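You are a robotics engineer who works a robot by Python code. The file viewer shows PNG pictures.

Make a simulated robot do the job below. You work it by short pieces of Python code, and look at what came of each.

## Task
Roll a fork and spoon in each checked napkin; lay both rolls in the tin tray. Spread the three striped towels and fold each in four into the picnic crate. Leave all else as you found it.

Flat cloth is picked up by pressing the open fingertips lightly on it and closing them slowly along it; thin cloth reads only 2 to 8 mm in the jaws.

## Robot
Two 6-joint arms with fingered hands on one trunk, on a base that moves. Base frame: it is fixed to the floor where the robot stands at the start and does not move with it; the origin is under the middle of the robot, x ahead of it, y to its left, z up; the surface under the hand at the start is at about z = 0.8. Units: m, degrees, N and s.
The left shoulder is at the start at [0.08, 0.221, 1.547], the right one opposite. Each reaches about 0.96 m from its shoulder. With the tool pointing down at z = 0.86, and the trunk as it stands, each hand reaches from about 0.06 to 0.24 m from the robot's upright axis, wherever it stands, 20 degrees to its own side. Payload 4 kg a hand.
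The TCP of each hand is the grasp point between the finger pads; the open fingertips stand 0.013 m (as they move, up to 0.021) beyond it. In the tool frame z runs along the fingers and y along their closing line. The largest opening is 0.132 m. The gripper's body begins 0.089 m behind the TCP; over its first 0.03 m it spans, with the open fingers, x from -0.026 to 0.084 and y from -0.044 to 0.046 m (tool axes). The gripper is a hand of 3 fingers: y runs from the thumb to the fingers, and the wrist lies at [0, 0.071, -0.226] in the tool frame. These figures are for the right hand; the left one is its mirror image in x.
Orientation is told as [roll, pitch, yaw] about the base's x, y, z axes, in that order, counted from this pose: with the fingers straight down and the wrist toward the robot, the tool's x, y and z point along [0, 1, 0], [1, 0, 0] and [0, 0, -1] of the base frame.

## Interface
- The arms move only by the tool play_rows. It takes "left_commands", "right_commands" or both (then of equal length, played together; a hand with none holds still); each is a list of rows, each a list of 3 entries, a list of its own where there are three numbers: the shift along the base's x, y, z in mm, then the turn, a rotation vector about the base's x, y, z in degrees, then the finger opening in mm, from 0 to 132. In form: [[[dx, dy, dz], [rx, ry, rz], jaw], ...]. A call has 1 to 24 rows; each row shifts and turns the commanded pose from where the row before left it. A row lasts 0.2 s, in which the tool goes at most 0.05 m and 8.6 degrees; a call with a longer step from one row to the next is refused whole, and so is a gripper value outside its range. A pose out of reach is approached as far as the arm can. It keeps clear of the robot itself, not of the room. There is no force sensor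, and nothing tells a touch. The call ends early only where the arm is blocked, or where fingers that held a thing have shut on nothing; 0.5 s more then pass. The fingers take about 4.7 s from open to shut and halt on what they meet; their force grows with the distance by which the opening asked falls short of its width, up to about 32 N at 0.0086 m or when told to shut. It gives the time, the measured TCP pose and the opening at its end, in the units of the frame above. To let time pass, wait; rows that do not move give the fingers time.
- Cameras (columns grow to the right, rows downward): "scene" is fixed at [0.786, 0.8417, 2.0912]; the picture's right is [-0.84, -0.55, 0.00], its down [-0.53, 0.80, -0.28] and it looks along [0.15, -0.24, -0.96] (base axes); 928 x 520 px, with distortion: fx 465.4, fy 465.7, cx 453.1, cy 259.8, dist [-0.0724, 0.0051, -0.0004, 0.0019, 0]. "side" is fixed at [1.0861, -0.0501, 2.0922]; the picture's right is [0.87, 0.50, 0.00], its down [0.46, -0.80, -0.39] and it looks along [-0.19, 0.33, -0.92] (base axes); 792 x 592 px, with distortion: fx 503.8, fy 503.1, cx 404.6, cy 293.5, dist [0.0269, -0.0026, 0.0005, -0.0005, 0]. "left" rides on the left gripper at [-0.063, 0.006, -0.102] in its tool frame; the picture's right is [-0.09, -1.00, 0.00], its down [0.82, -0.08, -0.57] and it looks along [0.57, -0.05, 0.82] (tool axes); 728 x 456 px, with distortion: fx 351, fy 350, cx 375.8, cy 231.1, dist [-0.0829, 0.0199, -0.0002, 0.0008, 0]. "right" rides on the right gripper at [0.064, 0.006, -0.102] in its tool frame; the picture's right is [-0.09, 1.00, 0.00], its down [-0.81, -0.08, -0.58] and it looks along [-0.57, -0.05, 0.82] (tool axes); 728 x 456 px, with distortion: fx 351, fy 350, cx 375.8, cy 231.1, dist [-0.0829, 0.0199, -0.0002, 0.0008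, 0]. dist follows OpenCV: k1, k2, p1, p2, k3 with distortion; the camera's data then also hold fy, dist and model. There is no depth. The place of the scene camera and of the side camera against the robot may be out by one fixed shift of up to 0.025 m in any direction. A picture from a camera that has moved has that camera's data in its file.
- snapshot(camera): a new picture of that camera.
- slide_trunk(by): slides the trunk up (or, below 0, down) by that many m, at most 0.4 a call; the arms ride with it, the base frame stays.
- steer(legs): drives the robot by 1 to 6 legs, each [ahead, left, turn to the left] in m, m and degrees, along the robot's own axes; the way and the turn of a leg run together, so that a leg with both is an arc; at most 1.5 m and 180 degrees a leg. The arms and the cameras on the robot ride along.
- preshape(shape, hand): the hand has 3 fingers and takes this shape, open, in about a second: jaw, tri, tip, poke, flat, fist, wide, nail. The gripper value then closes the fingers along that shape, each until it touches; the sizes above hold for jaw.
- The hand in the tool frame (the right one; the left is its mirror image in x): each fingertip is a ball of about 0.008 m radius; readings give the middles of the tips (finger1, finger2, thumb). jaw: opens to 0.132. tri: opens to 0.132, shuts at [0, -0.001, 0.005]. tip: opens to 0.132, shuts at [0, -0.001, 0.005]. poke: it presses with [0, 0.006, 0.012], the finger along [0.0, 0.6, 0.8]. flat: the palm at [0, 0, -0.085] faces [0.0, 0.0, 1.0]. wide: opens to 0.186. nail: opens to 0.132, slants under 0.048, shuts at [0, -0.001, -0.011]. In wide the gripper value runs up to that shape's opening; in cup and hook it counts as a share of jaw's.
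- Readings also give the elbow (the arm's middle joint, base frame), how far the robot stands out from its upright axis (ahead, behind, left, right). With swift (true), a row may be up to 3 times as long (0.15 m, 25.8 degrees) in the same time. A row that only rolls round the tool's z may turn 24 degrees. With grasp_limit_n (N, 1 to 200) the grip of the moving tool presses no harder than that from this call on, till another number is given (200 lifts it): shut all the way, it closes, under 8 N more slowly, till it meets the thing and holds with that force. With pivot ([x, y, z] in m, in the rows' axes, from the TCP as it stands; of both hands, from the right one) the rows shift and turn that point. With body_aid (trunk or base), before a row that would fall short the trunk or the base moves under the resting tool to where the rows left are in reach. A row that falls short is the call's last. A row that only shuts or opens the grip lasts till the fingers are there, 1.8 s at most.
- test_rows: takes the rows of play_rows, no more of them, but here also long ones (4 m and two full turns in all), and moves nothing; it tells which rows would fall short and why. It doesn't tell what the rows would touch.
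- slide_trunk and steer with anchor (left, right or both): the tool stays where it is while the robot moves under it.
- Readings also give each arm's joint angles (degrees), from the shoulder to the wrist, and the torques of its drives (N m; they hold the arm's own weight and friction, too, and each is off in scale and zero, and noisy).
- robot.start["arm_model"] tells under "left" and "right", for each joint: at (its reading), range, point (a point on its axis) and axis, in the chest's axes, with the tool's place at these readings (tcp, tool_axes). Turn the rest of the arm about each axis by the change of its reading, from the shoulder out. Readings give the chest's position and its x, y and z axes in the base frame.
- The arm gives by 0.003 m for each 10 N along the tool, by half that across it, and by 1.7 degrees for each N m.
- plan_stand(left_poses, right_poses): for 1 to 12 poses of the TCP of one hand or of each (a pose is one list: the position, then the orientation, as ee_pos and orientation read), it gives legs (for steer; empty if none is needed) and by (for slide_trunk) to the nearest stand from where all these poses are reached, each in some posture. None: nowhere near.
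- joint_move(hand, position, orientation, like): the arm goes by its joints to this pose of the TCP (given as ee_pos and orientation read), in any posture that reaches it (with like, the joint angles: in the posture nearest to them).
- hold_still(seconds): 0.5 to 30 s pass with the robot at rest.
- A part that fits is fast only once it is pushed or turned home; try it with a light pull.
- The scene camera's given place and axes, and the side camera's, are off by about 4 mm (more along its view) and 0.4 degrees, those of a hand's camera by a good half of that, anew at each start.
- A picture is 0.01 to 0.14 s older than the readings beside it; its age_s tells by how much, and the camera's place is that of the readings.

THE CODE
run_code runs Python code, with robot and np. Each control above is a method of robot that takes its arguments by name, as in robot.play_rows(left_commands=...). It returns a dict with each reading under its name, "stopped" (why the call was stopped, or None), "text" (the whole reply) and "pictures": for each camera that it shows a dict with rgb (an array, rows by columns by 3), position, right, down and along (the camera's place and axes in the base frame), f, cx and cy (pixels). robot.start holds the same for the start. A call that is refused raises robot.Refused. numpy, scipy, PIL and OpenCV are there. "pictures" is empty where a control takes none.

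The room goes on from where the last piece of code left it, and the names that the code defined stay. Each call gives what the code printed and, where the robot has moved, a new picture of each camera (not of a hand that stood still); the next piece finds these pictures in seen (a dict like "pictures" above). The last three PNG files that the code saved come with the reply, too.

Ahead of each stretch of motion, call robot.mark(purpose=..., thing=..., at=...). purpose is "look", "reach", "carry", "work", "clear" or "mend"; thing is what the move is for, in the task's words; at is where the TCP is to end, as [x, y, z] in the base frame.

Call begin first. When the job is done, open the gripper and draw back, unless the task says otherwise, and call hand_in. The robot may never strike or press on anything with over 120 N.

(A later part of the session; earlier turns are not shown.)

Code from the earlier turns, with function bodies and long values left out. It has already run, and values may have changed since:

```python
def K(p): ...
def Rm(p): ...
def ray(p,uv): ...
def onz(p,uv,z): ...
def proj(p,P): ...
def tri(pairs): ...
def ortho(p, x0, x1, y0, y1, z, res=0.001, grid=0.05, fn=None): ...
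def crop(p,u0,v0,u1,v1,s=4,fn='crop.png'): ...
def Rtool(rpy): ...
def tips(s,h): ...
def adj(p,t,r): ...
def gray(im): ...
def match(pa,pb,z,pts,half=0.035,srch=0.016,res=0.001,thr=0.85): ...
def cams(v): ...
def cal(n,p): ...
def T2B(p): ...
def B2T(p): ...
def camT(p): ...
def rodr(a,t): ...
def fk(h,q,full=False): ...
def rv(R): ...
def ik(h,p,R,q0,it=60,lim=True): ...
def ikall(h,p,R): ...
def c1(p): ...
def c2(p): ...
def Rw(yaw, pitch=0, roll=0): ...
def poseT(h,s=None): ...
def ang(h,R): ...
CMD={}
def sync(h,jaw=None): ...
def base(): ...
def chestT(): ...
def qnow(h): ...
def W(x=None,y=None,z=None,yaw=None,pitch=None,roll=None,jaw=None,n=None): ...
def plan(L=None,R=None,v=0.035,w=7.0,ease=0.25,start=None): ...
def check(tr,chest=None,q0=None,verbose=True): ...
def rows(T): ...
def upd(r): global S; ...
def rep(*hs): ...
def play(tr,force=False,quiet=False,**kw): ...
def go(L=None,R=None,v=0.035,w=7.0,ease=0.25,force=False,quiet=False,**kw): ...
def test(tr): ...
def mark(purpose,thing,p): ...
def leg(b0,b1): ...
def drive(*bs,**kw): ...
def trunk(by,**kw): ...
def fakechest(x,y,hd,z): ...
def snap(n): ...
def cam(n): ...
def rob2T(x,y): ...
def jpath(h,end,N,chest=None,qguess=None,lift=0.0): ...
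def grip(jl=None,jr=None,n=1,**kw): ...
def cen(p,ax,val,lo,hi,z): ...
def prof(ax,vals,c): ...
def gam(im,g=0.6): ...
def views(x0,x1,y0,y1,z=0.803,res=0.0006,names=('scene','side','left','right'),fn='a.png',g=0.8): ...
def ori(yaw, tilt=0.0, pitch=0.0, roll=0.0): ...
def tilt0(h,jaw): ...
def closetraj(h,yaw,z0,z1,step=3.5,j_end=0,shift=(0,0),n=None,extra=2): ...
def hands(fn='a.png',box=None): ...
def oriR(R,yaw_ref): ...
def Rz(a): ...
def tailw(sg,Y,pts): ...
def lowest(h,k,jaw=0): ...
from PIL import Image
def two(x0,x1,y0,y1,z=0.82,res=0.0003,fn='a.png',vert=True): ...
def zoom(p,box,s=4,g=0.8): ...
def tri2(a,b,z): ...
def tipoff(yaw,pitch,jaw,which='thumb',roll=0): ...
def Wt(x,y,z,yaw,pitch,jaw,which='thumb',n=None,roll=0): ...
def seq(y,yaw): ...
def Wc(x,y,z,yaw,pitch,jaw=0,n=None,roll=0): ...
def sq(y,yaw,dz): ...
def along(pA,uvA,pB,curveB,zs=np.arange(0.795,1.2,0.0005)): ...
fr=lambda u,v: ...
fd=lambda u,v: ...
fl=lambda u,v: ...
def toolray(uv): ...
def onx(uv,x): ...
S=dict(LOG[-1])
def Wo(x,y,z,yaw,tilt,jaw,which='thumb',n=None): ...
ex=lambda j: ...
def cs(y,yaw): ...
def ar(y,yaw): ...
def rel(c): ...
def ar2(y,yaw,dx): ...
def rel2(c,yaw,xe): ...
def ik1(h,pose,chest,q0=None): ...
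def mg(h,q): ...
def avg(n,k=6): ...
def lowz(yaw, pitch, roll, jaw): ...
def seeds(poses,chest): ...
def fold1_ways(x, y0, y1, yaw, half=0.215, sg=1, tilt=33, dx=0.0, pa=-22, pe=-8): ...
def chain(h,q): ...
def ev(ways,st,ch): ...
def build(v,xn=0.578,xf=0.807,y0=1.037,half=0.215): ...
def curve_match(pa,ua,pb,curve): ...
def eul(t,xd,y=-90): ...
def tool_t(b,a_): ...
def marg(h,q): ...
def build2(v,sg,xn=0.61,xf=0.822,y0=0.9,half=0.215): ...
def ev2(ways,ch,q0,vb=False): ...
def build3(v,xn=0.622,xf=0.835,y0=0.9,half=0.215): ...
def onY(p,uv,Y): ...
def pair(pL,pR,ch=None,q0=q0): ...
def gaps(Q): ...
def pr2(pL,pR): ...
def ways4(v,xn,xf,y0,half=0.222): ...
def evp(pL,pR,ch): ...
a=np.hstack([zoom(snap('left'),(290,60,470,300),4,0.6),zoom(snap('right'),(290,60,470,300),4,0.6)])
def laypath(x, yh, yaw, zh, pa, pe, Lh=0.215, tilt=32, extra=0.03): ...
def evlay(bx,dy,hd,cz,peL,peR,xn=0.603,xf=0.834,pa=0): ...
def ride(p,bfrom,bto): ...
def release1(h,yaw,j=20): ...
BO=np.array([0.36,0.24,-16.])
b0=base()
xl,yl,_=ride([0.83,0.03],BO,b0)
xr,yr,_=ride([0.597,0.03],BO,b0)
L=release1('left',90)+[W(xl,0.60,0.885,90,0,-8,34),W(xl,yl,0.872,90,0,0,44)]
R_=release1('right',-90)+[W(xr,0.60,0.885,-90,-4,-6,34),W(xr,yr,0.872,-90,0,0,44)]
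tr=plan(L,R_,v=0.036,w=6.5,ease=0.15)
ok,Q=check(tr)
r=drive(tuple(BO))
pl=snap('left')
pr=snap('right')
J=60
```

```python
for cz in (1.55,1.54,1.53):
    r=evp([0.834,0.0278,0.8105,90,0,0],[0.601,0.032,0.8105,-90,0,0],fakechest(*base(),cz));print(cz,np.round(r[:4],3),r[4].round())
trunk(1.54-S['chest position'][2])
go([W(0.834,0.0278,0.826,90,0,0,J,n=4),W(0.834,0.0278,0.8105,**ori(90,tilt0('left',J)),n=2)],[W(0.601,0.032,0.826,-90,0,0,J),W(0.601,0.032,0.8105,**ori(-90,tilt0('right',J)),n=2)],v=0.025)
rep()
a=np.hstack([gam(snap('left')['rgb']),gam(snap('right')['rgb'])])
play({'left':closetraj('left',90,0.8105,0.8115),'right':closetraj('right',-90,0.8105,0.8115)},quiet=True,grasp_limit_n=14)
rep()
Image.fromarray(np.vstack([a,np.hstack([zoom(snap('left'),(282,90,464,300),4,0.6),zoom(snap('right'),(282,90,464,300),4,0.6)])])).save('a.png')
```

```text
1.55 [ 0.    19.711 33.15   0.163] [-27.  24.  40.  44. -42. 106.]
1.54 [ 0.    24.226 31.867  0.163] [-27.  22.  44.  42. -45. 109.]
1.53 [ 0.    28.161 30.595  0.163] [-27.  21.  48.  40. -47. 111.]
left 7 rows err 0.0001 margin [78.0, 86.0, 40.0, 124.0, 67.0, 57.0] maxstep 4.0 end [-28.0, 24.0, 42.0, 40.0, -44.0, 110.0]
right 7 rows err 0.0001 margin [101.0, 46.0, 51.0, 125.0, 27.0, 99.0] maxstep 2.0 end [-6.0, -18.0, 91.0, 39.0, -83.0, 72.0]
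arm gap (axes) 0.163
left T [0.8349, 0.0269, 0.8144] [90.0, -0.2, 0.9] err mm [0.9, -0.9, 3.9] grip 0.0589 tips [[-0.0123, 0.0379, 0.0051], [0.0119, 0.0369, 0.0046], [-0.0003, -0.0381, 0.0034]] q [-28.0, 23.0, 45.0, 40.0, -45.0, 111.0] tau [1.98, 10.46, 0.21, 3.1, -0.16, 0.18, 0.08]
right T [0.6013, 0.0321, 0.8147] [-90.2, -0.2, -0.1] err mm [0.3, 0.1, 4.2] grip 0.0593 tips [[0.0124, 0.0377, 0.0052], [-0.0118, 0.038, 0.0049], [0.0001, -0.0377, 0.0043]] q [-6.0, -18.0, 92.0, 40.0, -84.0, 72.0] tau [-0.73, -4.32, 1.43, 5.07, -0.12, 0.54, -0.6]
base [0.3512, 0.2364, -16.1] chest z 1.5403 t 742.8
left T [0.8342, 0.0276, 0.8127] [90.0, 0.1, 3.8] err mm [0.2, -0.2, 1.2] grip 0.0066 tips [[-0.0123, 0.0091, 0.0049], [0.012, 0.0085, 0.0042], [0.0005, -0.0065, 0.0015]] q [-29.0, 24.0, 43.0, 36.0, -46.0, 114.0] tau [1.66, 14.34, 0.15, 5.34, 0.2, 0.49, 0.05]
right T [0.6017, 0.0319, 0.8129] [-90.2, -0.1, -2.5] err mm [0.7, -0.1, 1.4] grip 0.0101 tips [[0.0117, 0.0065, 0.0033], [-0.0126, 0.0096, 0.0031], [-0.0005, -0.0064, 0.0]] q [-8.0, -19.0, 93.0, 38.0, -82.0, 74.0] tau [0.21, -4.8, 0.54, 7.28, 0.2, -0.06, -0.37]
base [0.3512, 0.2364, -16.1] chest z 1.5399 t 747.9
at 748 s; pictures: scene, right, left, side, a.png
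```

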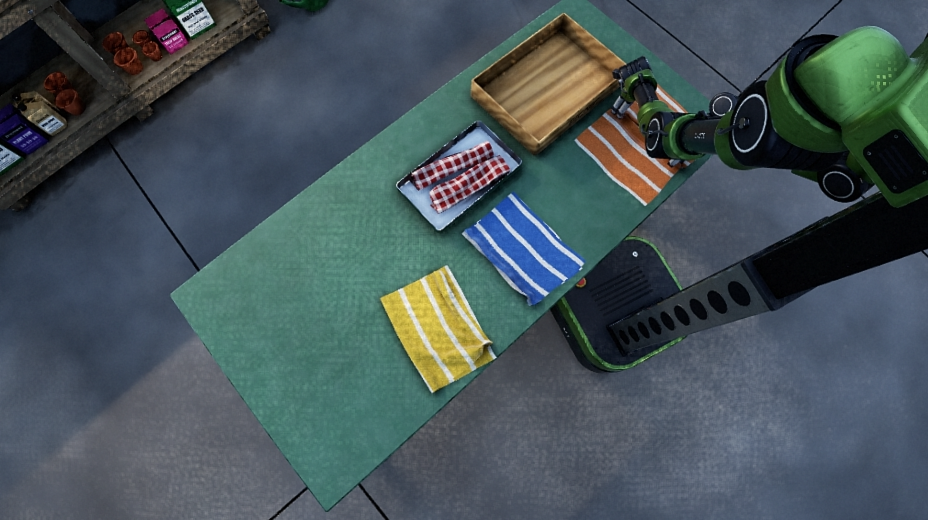

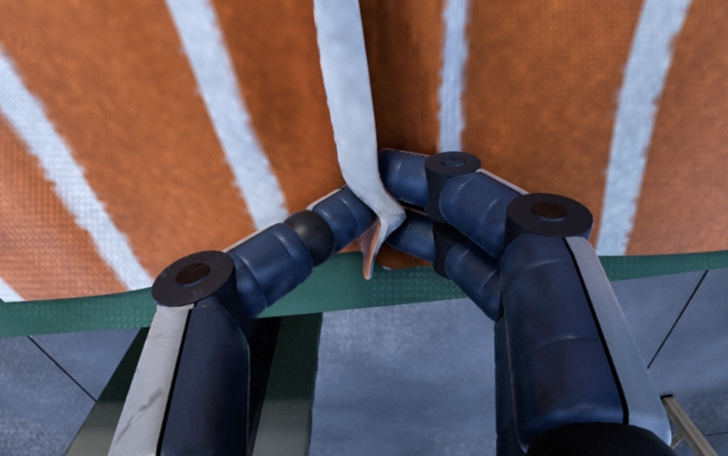

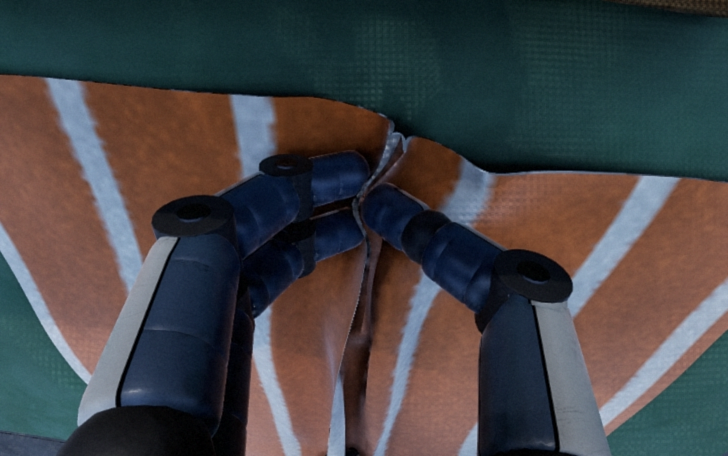

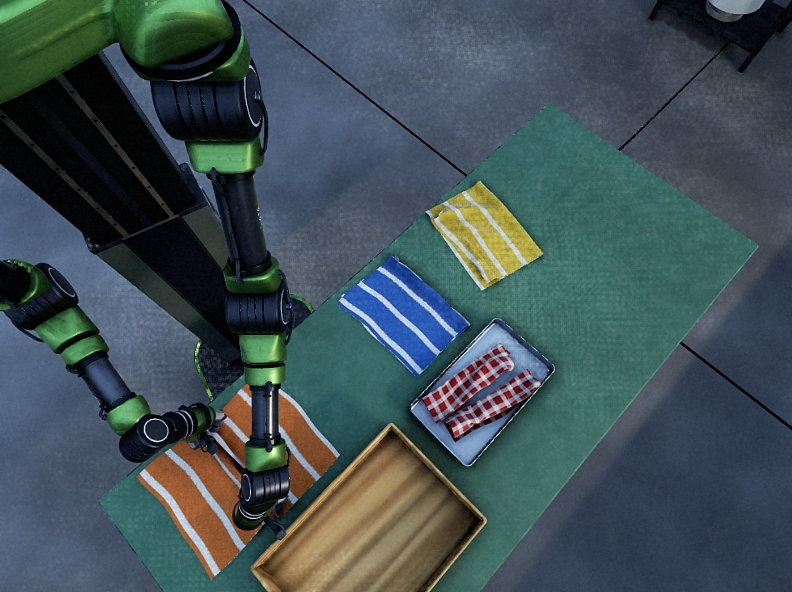

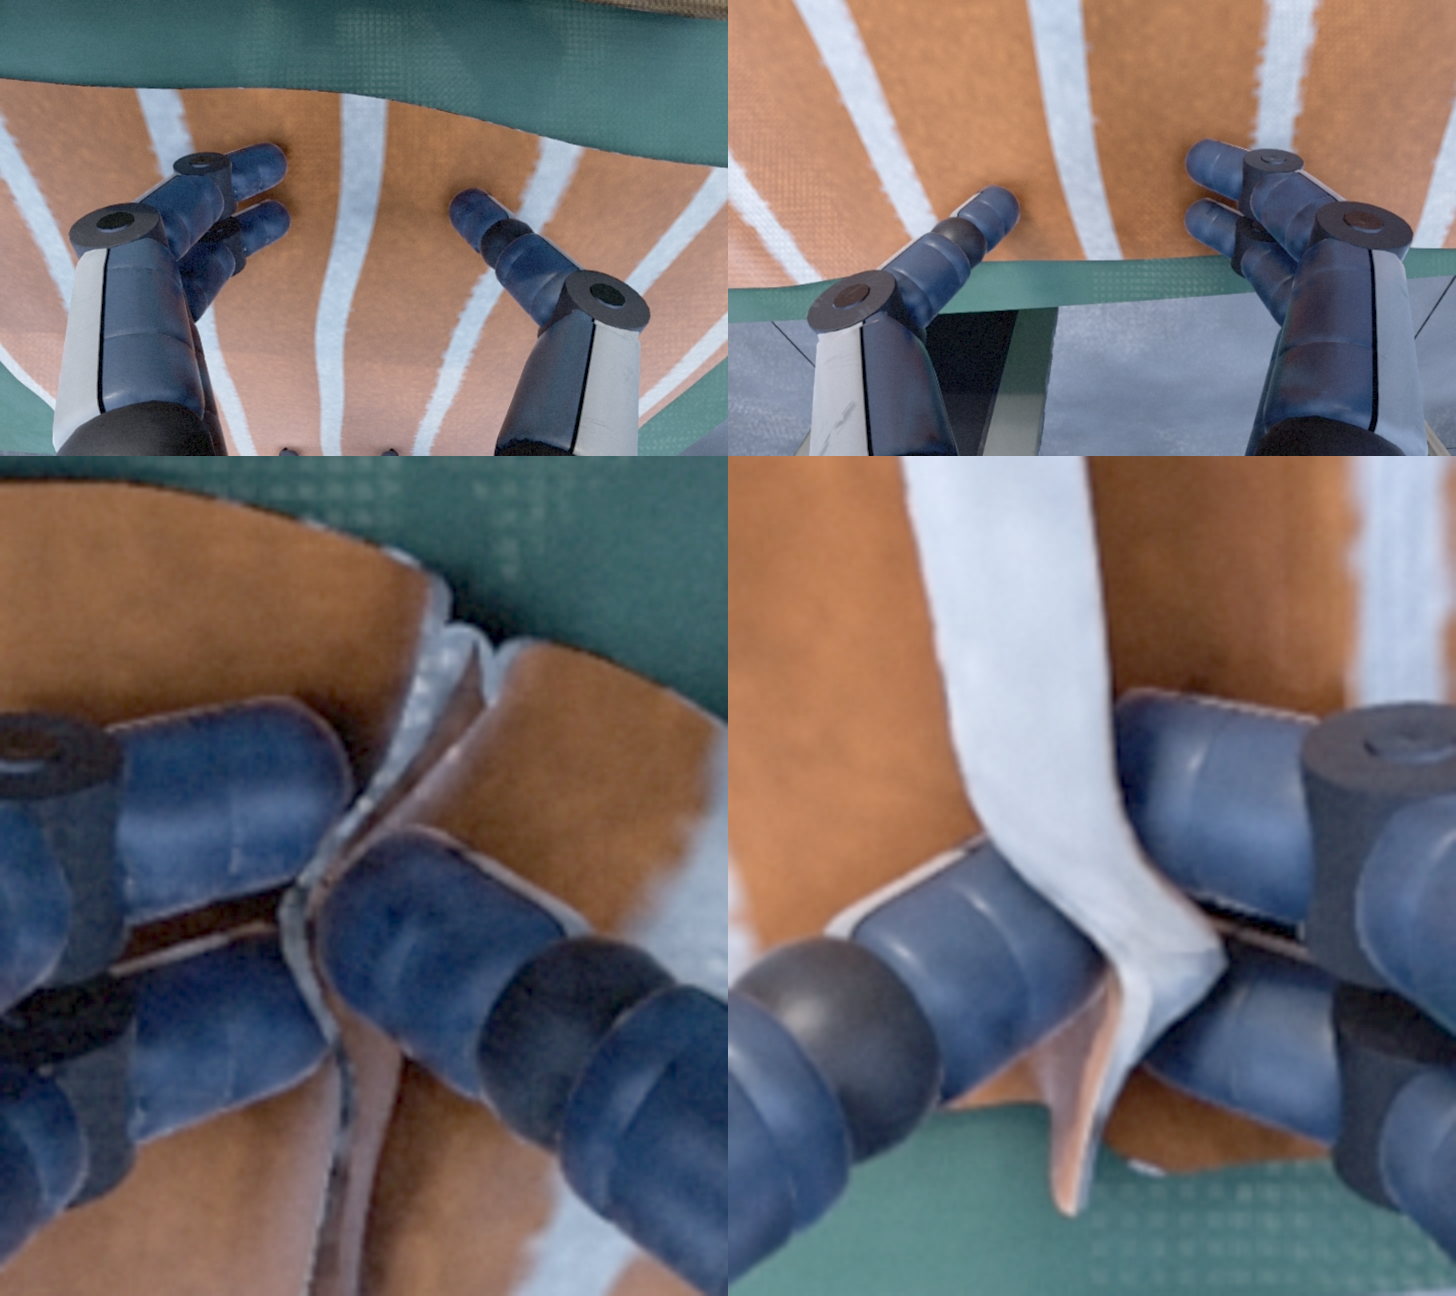

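```python
for h in CMD: CMD[h][6]=0
mark('work','orange striped towel',[0.829,0.076,1.06])
go([W(0.8325,0.0278,0.822,n=2),W(0.831,0.029,0.87,90,0,1.5,n=3)],[W(0.6025,0.032,0.822),W(0.6035,0.031,0.87,-90,0,-1)],v=0.02,quiet=True)
rep()
assert min(S['left_grip_width'],S['right_grip_width'])>0.002
trunk(1.58-S['chest position'][2])
for h in CMD: CMD[h][6]=0
tr=plan([W(0.831,0.04,1.0,90,0,0.5),W(0.831,0.076,1.058,90,0,0)],[W(0.6035,0.04,1.0,-90,0,0),W(0.6035,0.076,1.058,-90,0,0)],v=0.024,w=6,ease=0.3)
play(tr);rep()
ps=snap('side');pc=snap('scene');pl=snap('left')
Image.fromarray(np.hstack([zoom(ps,(170,400,330,550),6,0.7),zoom(pc,(570,40,720,190),6,0.7)])).save('b.png')
```

```text
left T [0.8305, 0.0284, 0.8702] [89.9, -0.1, 1.6] err mm [-0.5, -0.6, 0.2] grip 0.0062 tips [[-0.0117, 0.0083, 0.0039], [0.012, 0.0085, 0.0042], [0.0005, -0.0065, 0.0015]] q [-29.0, 17.0, 64.0, 32.0, -56.0, 122.0] tau [1.57, 13.8, -0.06, 6.32, 0.49, 0.4, 0.22]
right T [0.6036, 0.0306, 0.8702] [-90.2, 0.1, -1.1] err mm [0.1, -0.4, 0.2] grip 0.0097 tips [[0.0117, 0.0065, 0.0033], [-0.0115, 0.0098, 0.003], [-0.0005, -0.0064, 0.0]] q [-7.0, -21.0, 104.0, 38.0, -90.0, 79.0] tau [-1.0, -3.44, 1.56, 9.22, 0.28, 0.15, -0.33]
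base [0.3513, 0.2365, -16.1] chest z 1.5399 t 750.5
left 8 rows err 0.0001 margin [79.0, 76.0, 50.0, 131.0, 34.0, 41.0] maxstep 6.0 end [-23.0, 10.0, 97.0, 30.0, -81.0, 131.0]
right 8 rows err 0.0000 margin [90.0, 44.0, 18.0, 123.0, 12.0, 70.0] maxstep 5.0 end [-17.0, -21.0, 129.0, 41.0, -103.0, 102.0]
arm gap (axes) 0.157
left T [0.831, 0.0771, 1.0583] [90.3, 0.2, 0.1] err mm [-0.0, 1.1, 0.3] grip 0.0062 tips [[-0.0117, 0.0083, 0.0039], [0.012, 0.0085, 0.0042], [0.0005, -0.0065, 0.0015]] q [-24.0, 10.0, 98.0, 30.0, -81.0, 132.0] tau [0.77, 12.02, 0.11, 6.42, 0.44, 0.52, 0.22]
right T [0.6032, 0.077, 1.0581] [-89.8, -0.2, 0.1] err mm [-0.3, 1.0, 0.1] grip 0.0097 tips [[0.0117, 0.0065, 0.0033], [-0.0115, 0.0098, 0.003], [-0.0005, -0.0064, 0.0]] q [-17.0, -22.0, 129.0, 41.0, -102.0, 102.0] tau [-0.36, -3.08, 1.31, 8.62, 0.29, 0.19, -0.28]
base [0.3513, 0.2365, -16.1] chest z 1.58 t 754.3
at 756 s; pictures: scene, right, left, side, b.png
```

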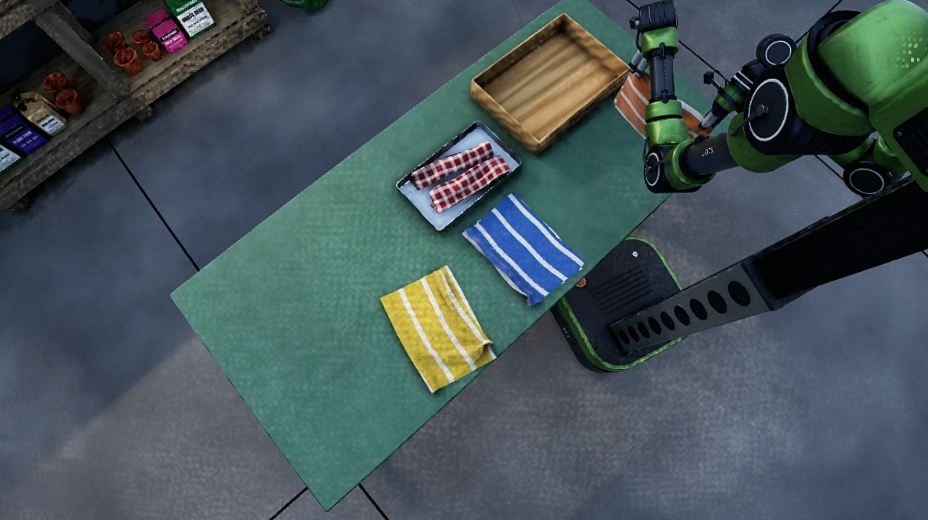

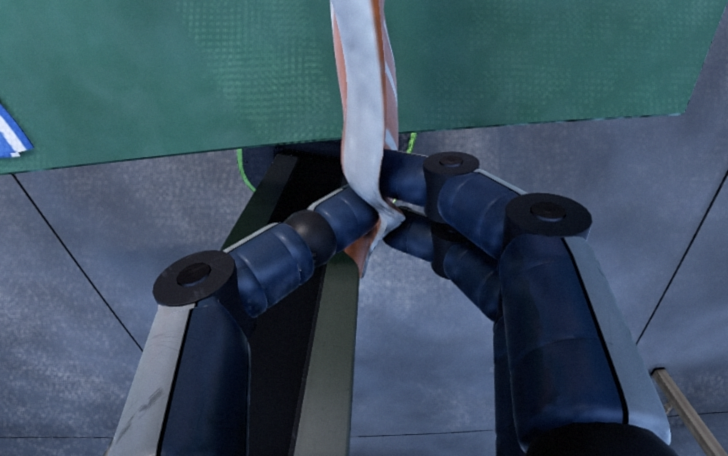

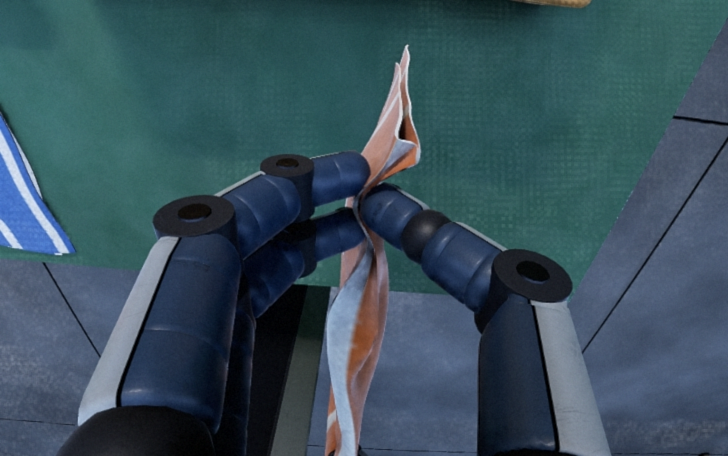

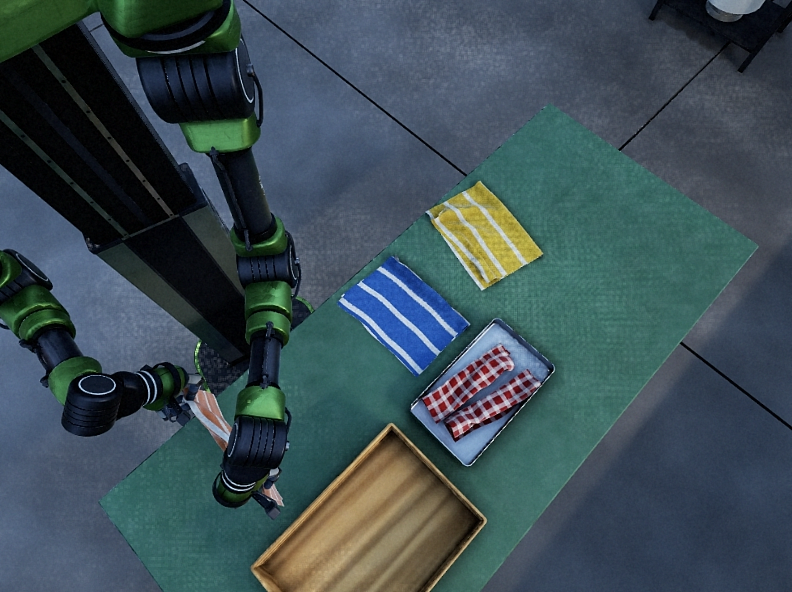

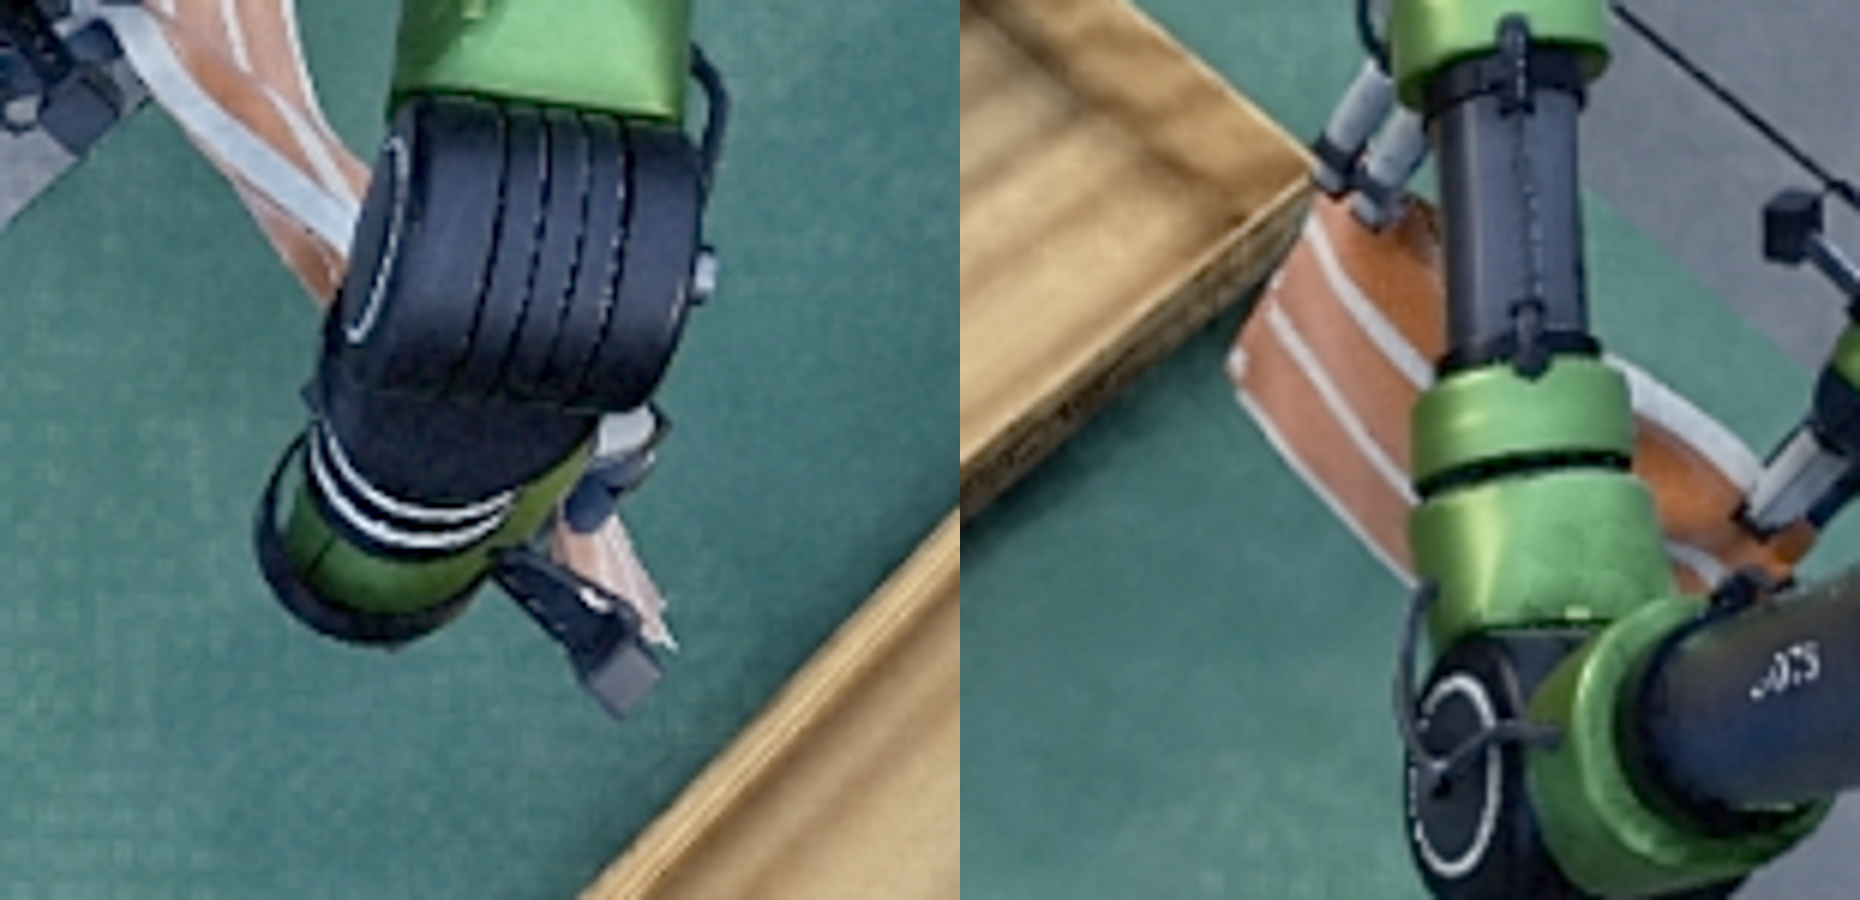

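```python
c,e=tri([(ps,(170+675/6,400+648/6)),(pl,(407,46))]);print(c,e)
L=laypath(0.831,0.077,90,1.06,0,2,0.218);R_=laypath(0.6035,0.077,-90,1.06,0,-8,0.218)
tr=plan(L,R_,v=0.026,w=6);ok,Q=check(tr);print(gaps(Q).round(3))
cam=np.array([[-0.084,y,z] for y in(-0.014,0.026) for z in(-0.089,-0.119)])
for k in tr['left'][-6:]:
    P_=cam@Rw(*k[3:6]).T+k[:3];print(P_[:,0].max().round(3),P_[:,1].min().round(3),P_[:,2].min().round(3))
assert ok and gaps(Q).min()>0.125
mark('work','orange striped towel',L[-1]['v'][:3])
play(tr,quiet=True);rep()
views(0.52,0.92,0.04,0.44,0.805,0.0006,fn='a.png')
```

```text
[0.8718558  0.06113834 0.92860206] [0.0029748100226491044, 0.002974810022649289]
left 18 rows err 0.0001 margin [79.0, 64.0, 35.0, 95.0, 26.0, 41.0] maxstep 10.0 end [28.0, 13.0, 37.0, 67.0, -89.0, 50.0]
right 18 rows err 0.0001 margin [29.0, 44.0, 18.0, 123.0, 12.0, 24.0] maxstep 11.0 end [-78.0, 16.0, 48.0, -2.0, -54.0, 148.0]
arm gap (axes) 0.135
[0.157 0.158 0.157 0.158 0.158 0.159 0.159 0.16  0.162 0.164 0.162 0.148
 0.137 0.135 0.145 0.157 0.165 0.168 0.168]
0.918 0.317 0.922
0.919 0.342 0.902
0.919 0.354 0.89
0.919 0.357 0.884
0.919 0.359 0.882
0.919 0.359 0.881
left T [0.8308, 0.3261, 0.8228] [90.1, 2.1, -31.9] err mm [-0.2, 1.1, 0.5] grip 0.0059 tips [[-0.0117, 0.0083, 0.0039], [0.012, 0.0085, 0.0042], [0.0005, -0.0065, 0.0015]] q [28.0, 11.0, 40.0, 67.0, -89.0, 51.0] tau [0.31, 9.28, -0.31, 3.83, 0.89, -0.27, 0.15]
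right T [0.6028, 0.3262, 0.8214] [-89.9, -8.2, -31.9] err mm [-0.7, 1.2, 0.3] grip 0.0094 tips [[0.0117, 0.0065, 0.0033], [-0.0115, 0.0098, 0.003], [-0.0005, -0.0064, 0.0]] q [-78.0, 15.0, 49.0, -2.0, -54.0, 148.0] tau [-0.19, 4.59, 0.44, 7.95, 0.02, 0.28, -0.35]
base [0.3513, 0.2365, -16.1] chest z 1.5799 t 760.5
at 760 s; pictures: scene, right, left, side, a.png
```

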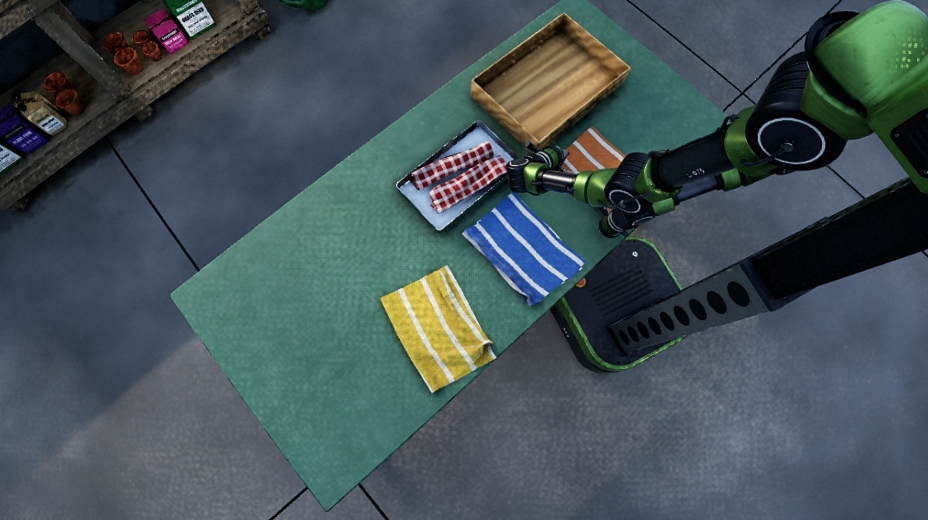

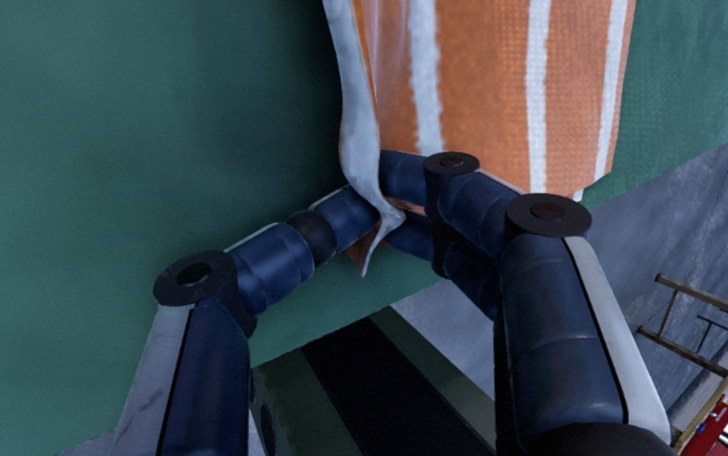

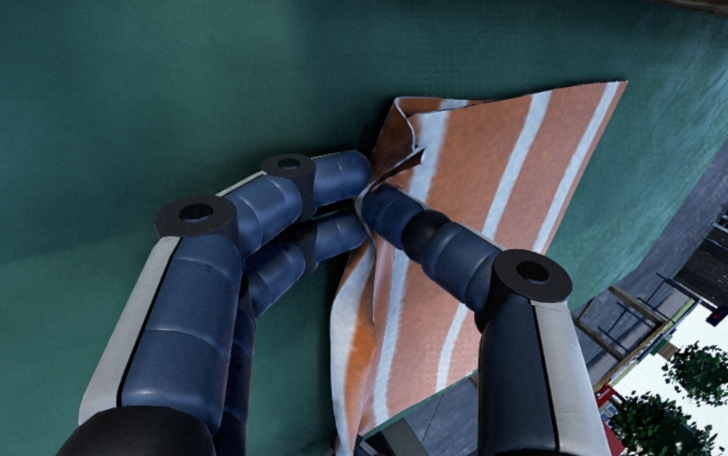

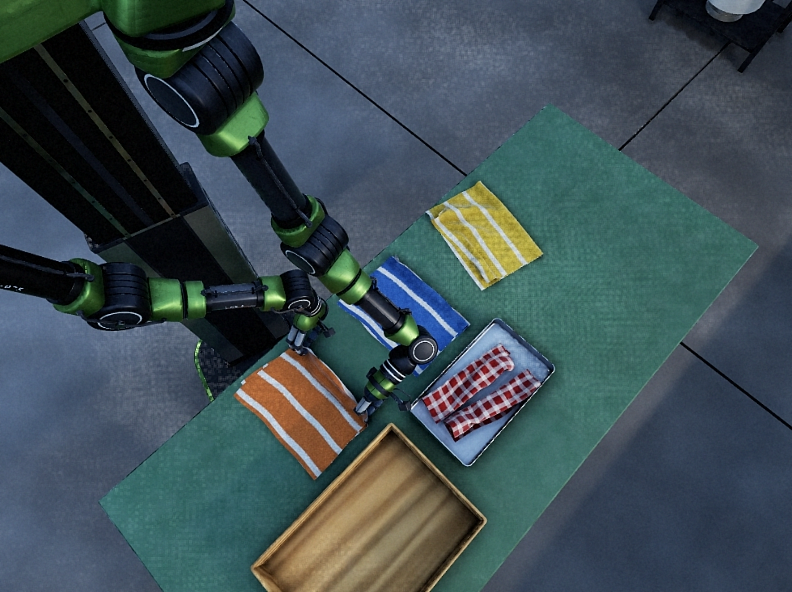

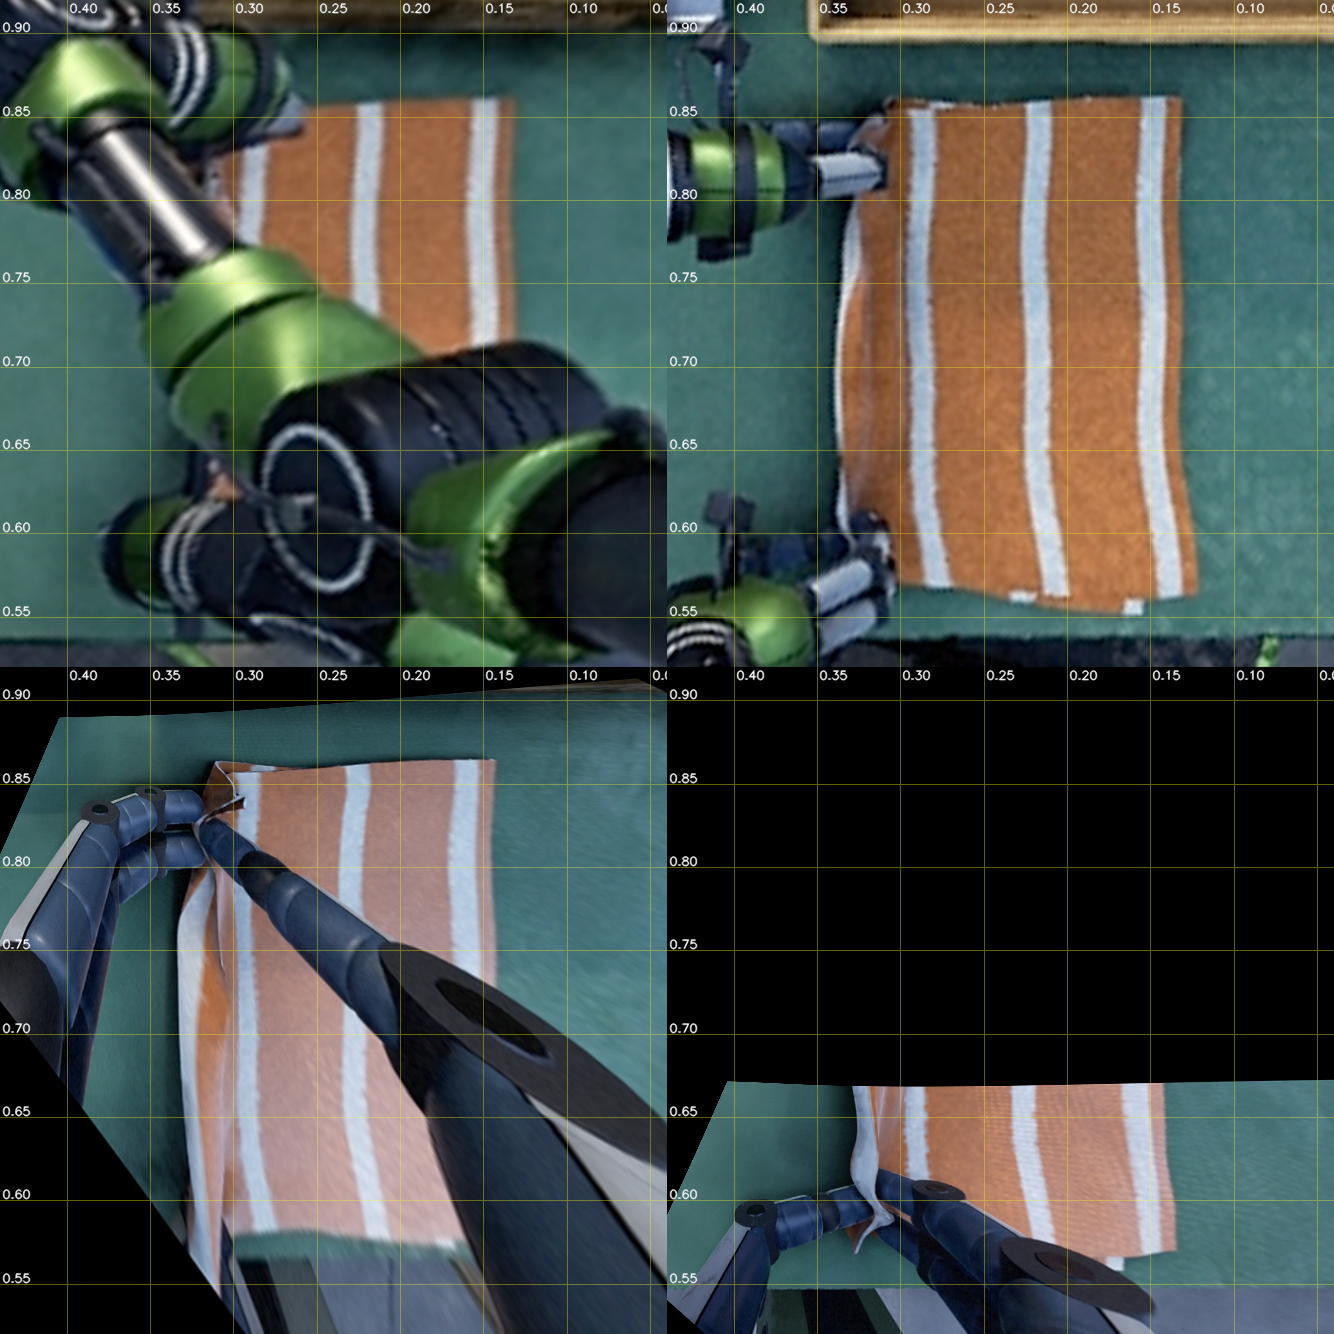

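```python
ps=snap('side');pc=snap('scene')
a=gam(ortho(ps,0.87,1.24,-0.11,0.39,0.88,0.0005,0.02),0.8);b=gam(ortho(pc,0.87,1.24,-0.11,0.39,0.88,0.0005,0.02),0.8)
Image.fromarray(np.vstack([a,b])).save('a.png')
Image.fromarray(np.hstack([zoom(ps,(360,410,500,550),6,0.8),zoom(pc,(460,20,600,160),6,0.8)])).save('b.png')
```

```text
at 760 s; pictures: a.png, b.png
```

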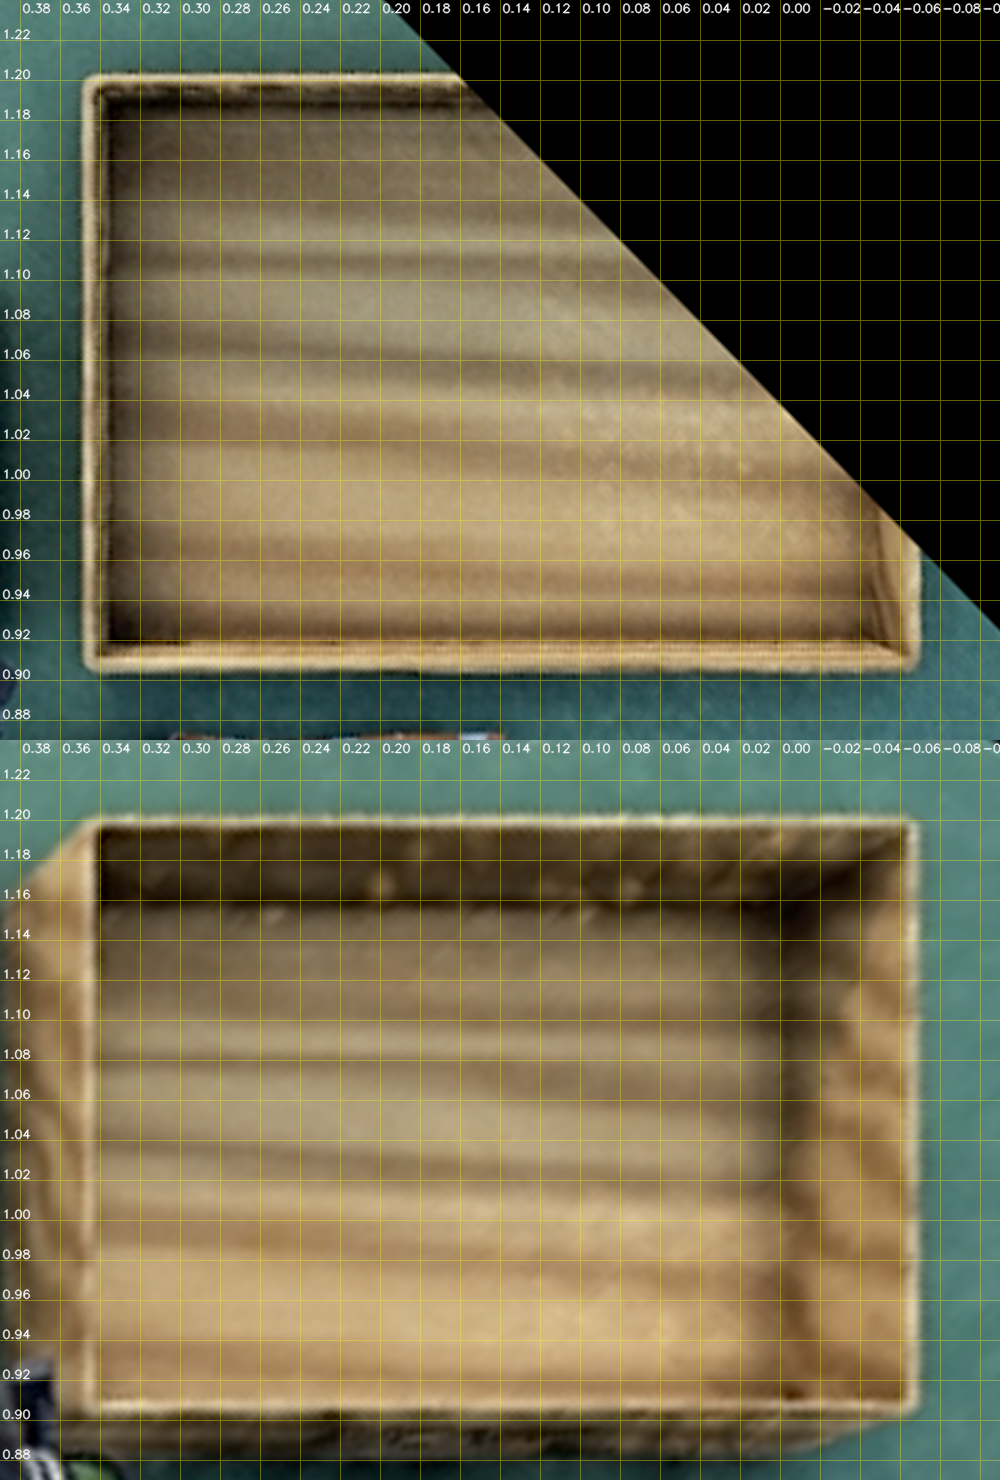

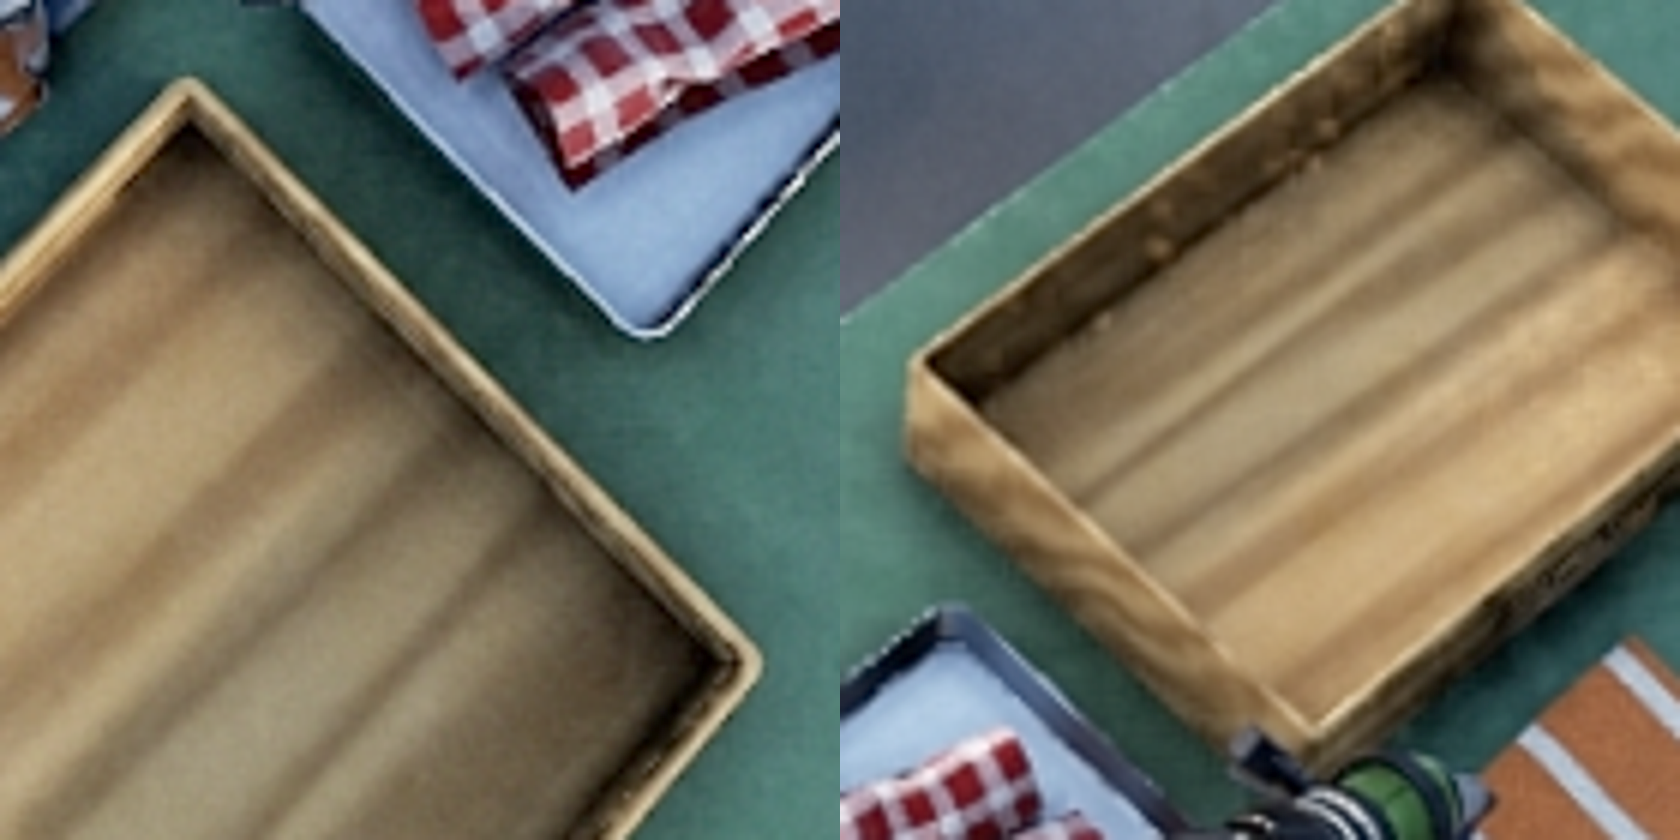

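```python
def lay2(y,yaw,zs,Lh=0.145,xe=1.015,tilt=22,yawe=None,extra=0.012):
    # hanging start to the fold's end at xe, laid toward the robot
    yawe=yaw if yawe is None else yawe
    T=Lh+extra;xh=xe+T;zf=zs+0.015-lowz(yawe,-tilt,0,0);z0=zs+Lh
    f=[0.0,0.08,0.36,0.66,0.93,1.0];zz=[z0+0.035,z0+0.005,z0-0.035,z0-0.078,zf+0.012,zf];pw=[0,0.05,0.3,0.65,0.95,1]
    return [W(xh-T*f[i],y,zz[i],yaw+(yawe-yaw)*pw[i],-tilt*pw[i],0,n=2 if i==5 else None) for i in range(6)]
QA={'right':np.array([-20,10,90,-15,-75,-150.])};QA['left']=QA['right']*np.array([-1,1,1,-1,1,-1.])
def evA(bx,by,cz,yc,tilt,yawe=180,hs=0.078,ypk=0.237,vb=False):
    ways={}
    for h,s in(('left',1),('right',-1)):
        yw=-180*s
        ways[h]=[W(0.711,ypk+s*hs,0.811,yw,0,0),W(0.73,ypk+s*hs,0.93,yw,0,0),W(0.82,(ypk+yc)/2+s*hs,1.04,yw,0,0),W(1.0,yc+s*hs,1.05,yw,0,0)]+lay2(yc+s*hs,yw,0.806,tilt=tilt,yawe=-yawe*s)
    return ev2(ways,fakechest(bx,by,0,cz),QA,vb)
for bx in (0.40,0.44):
  for cz in (1.46,1.52,1.58):
    for tilt,yawe in ((15,180),(22,180),(22,170)):
        print(bx,cz,tilt,yawe,np.round(evA(bx,0.19,cz,0.18,tilt,yawe),3))
evA(0.42,0.19,1.52,0.18,22,vb=True)
```

```text
0.4 1.46 15 180 [-1.     0.263  0.143]
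0.4 1.46 22 180 [-1.     0.263  0.143]
0.4 1.46 22 170 [-1.     0.263  0.143]
0.4 1.52 15 180 [-1.     0.295  0.138]
0.4 1.52 22 180 [-1.     0.295  0.138]
0.4 1.52 22 170 [-1.     0.295  0.138]
0.4 1.58 15 180 [-1.     0.34   0.129]
0.4 1.58 22 180 [-1.     0.34   0.129]
0.4 1.58 22 170 [-1.     0.34   0.129]
0.44 1.46 15 180 [-1.     0.312  0.134]
0.44 1.46 22 180 [-1.     0.312  0.134]
0.44 1.46 22 170 [-1.     0.312  0.134]
0.44 1.52 15 180 [-1.     0.348  0.127]
0.44 1.52 22 180 [-1.     0.348  0.127]
0.44 1.52 22 170 [-1.     0.348  0.127]
0.44 1.58 15 180 [-1.     0.395  0.115]
0.44 1.58 22 180 [-1.     0.395  0.115]
0.44 1.58 22 170 [-1.     0.395  0.115]
[-37. -25. 103. -30. -49. 172.] [ -54.  -19.   96.  -38.  -57. -110.] 0.133
at 760 s; pictures: none, as the robot has not moved
```

```python
QA['left']=QA['right'].copy()
for bx in (0.40,0.44):
  for cz in (1.46,1.52,1.58):
    for tilt,yawe in ((15,180),(22,180),(22,170)):
        print(bx,cz,tilt,yawe,np.round(evA(bx,0.19,cz,0.18,tilt,yawe),3))
evA(0.42,0.19,1.52,0.18,22,vb=True)
```

```text
0.4 1.46 15 180 [5.9   0.    0.156]
0.4 1.46 22 180 [5.9   0.    0.156]
0.4 1.46 22 170 [5.9   0.    0.132]
0.4 1.52 15 180 [7.639 0.    0.156]
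0.4 1.52 22 180 [7.639 0.    0.156]
0.4 1.52 22 170 [7.639 0.    0.132]
0.4 1.58 15 180 [-1.     0.025  0.156]
0.4 1.58 22 180 [-1.     0.025  0.156]
0.4 1.58 22 170 [-1.     0.025  0.156]
0.44 1.46 15 180 [6.379 0.    0.156]
0.44 1.46 22 180 [6.379 0.    0.156]
0.44 1.46 22 170 [6.379 0.    0.132]
0.44 1.52 15 180 [8.414 0.    0.156]
0.44 1.52 22 180 [8.414 0.    0.156]
0.44 1.52 22 170 [8.414 0.    0.132]
0.44 1.58 15 180 [10.727  0.     0.156]
0.44 1.58 22 180 [10.727  0.     0.156]
0.44 1.58 22 170 [10.727  0.     0.132]
[ -34.  -29.  102.  -32.  -43. -128.] [ -54.  -19.   96.  -38.  -57. -110.] 0.156
[ -31.  -31.  123.  -23.  -59. -143.] [ -50.  -21.  117.  -31.  -71. -126.] 0.156
[ -26.  -13.  129.  -17.  -80. -156.] [ -33.  -10.  127.  -21.  -82. -151.] 0.156
[ -20.   14.  101.  -13.  -77. -162.] [ -17.   13.  102.  -11.  -77. -164.] 0.156
[ -14.   42.   44.  -12.  -48. -161.] [ -13.   41.   47.  -11.  -49. -163.] 0.156
[ -15.   39.   44.  -14.  -44. -159.] [ -13.   38.   46.  -12.  -45. -162.] 0.156
[ -16.   27.   57.  -18.  -40. -154.] [ -14.   26.   59.  -16.  -40. -157.] 0.156
[ -19.   16.   64.  -31.  -31. -142.] [ -17.   15.   66.  -28.  -30. -146.] 0.156
[ -22.    8.   67.  -52.  -24. -119.] [ -19.    7.   68.  -49.  -23. -124.] 0.156
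[ -23.    6.   65.  -60.  -23. -111.] [ -20.    5.   67.  -57.  -21. -115.] 0.156
at 760 s; pictures: none, as the robot has not moved
```

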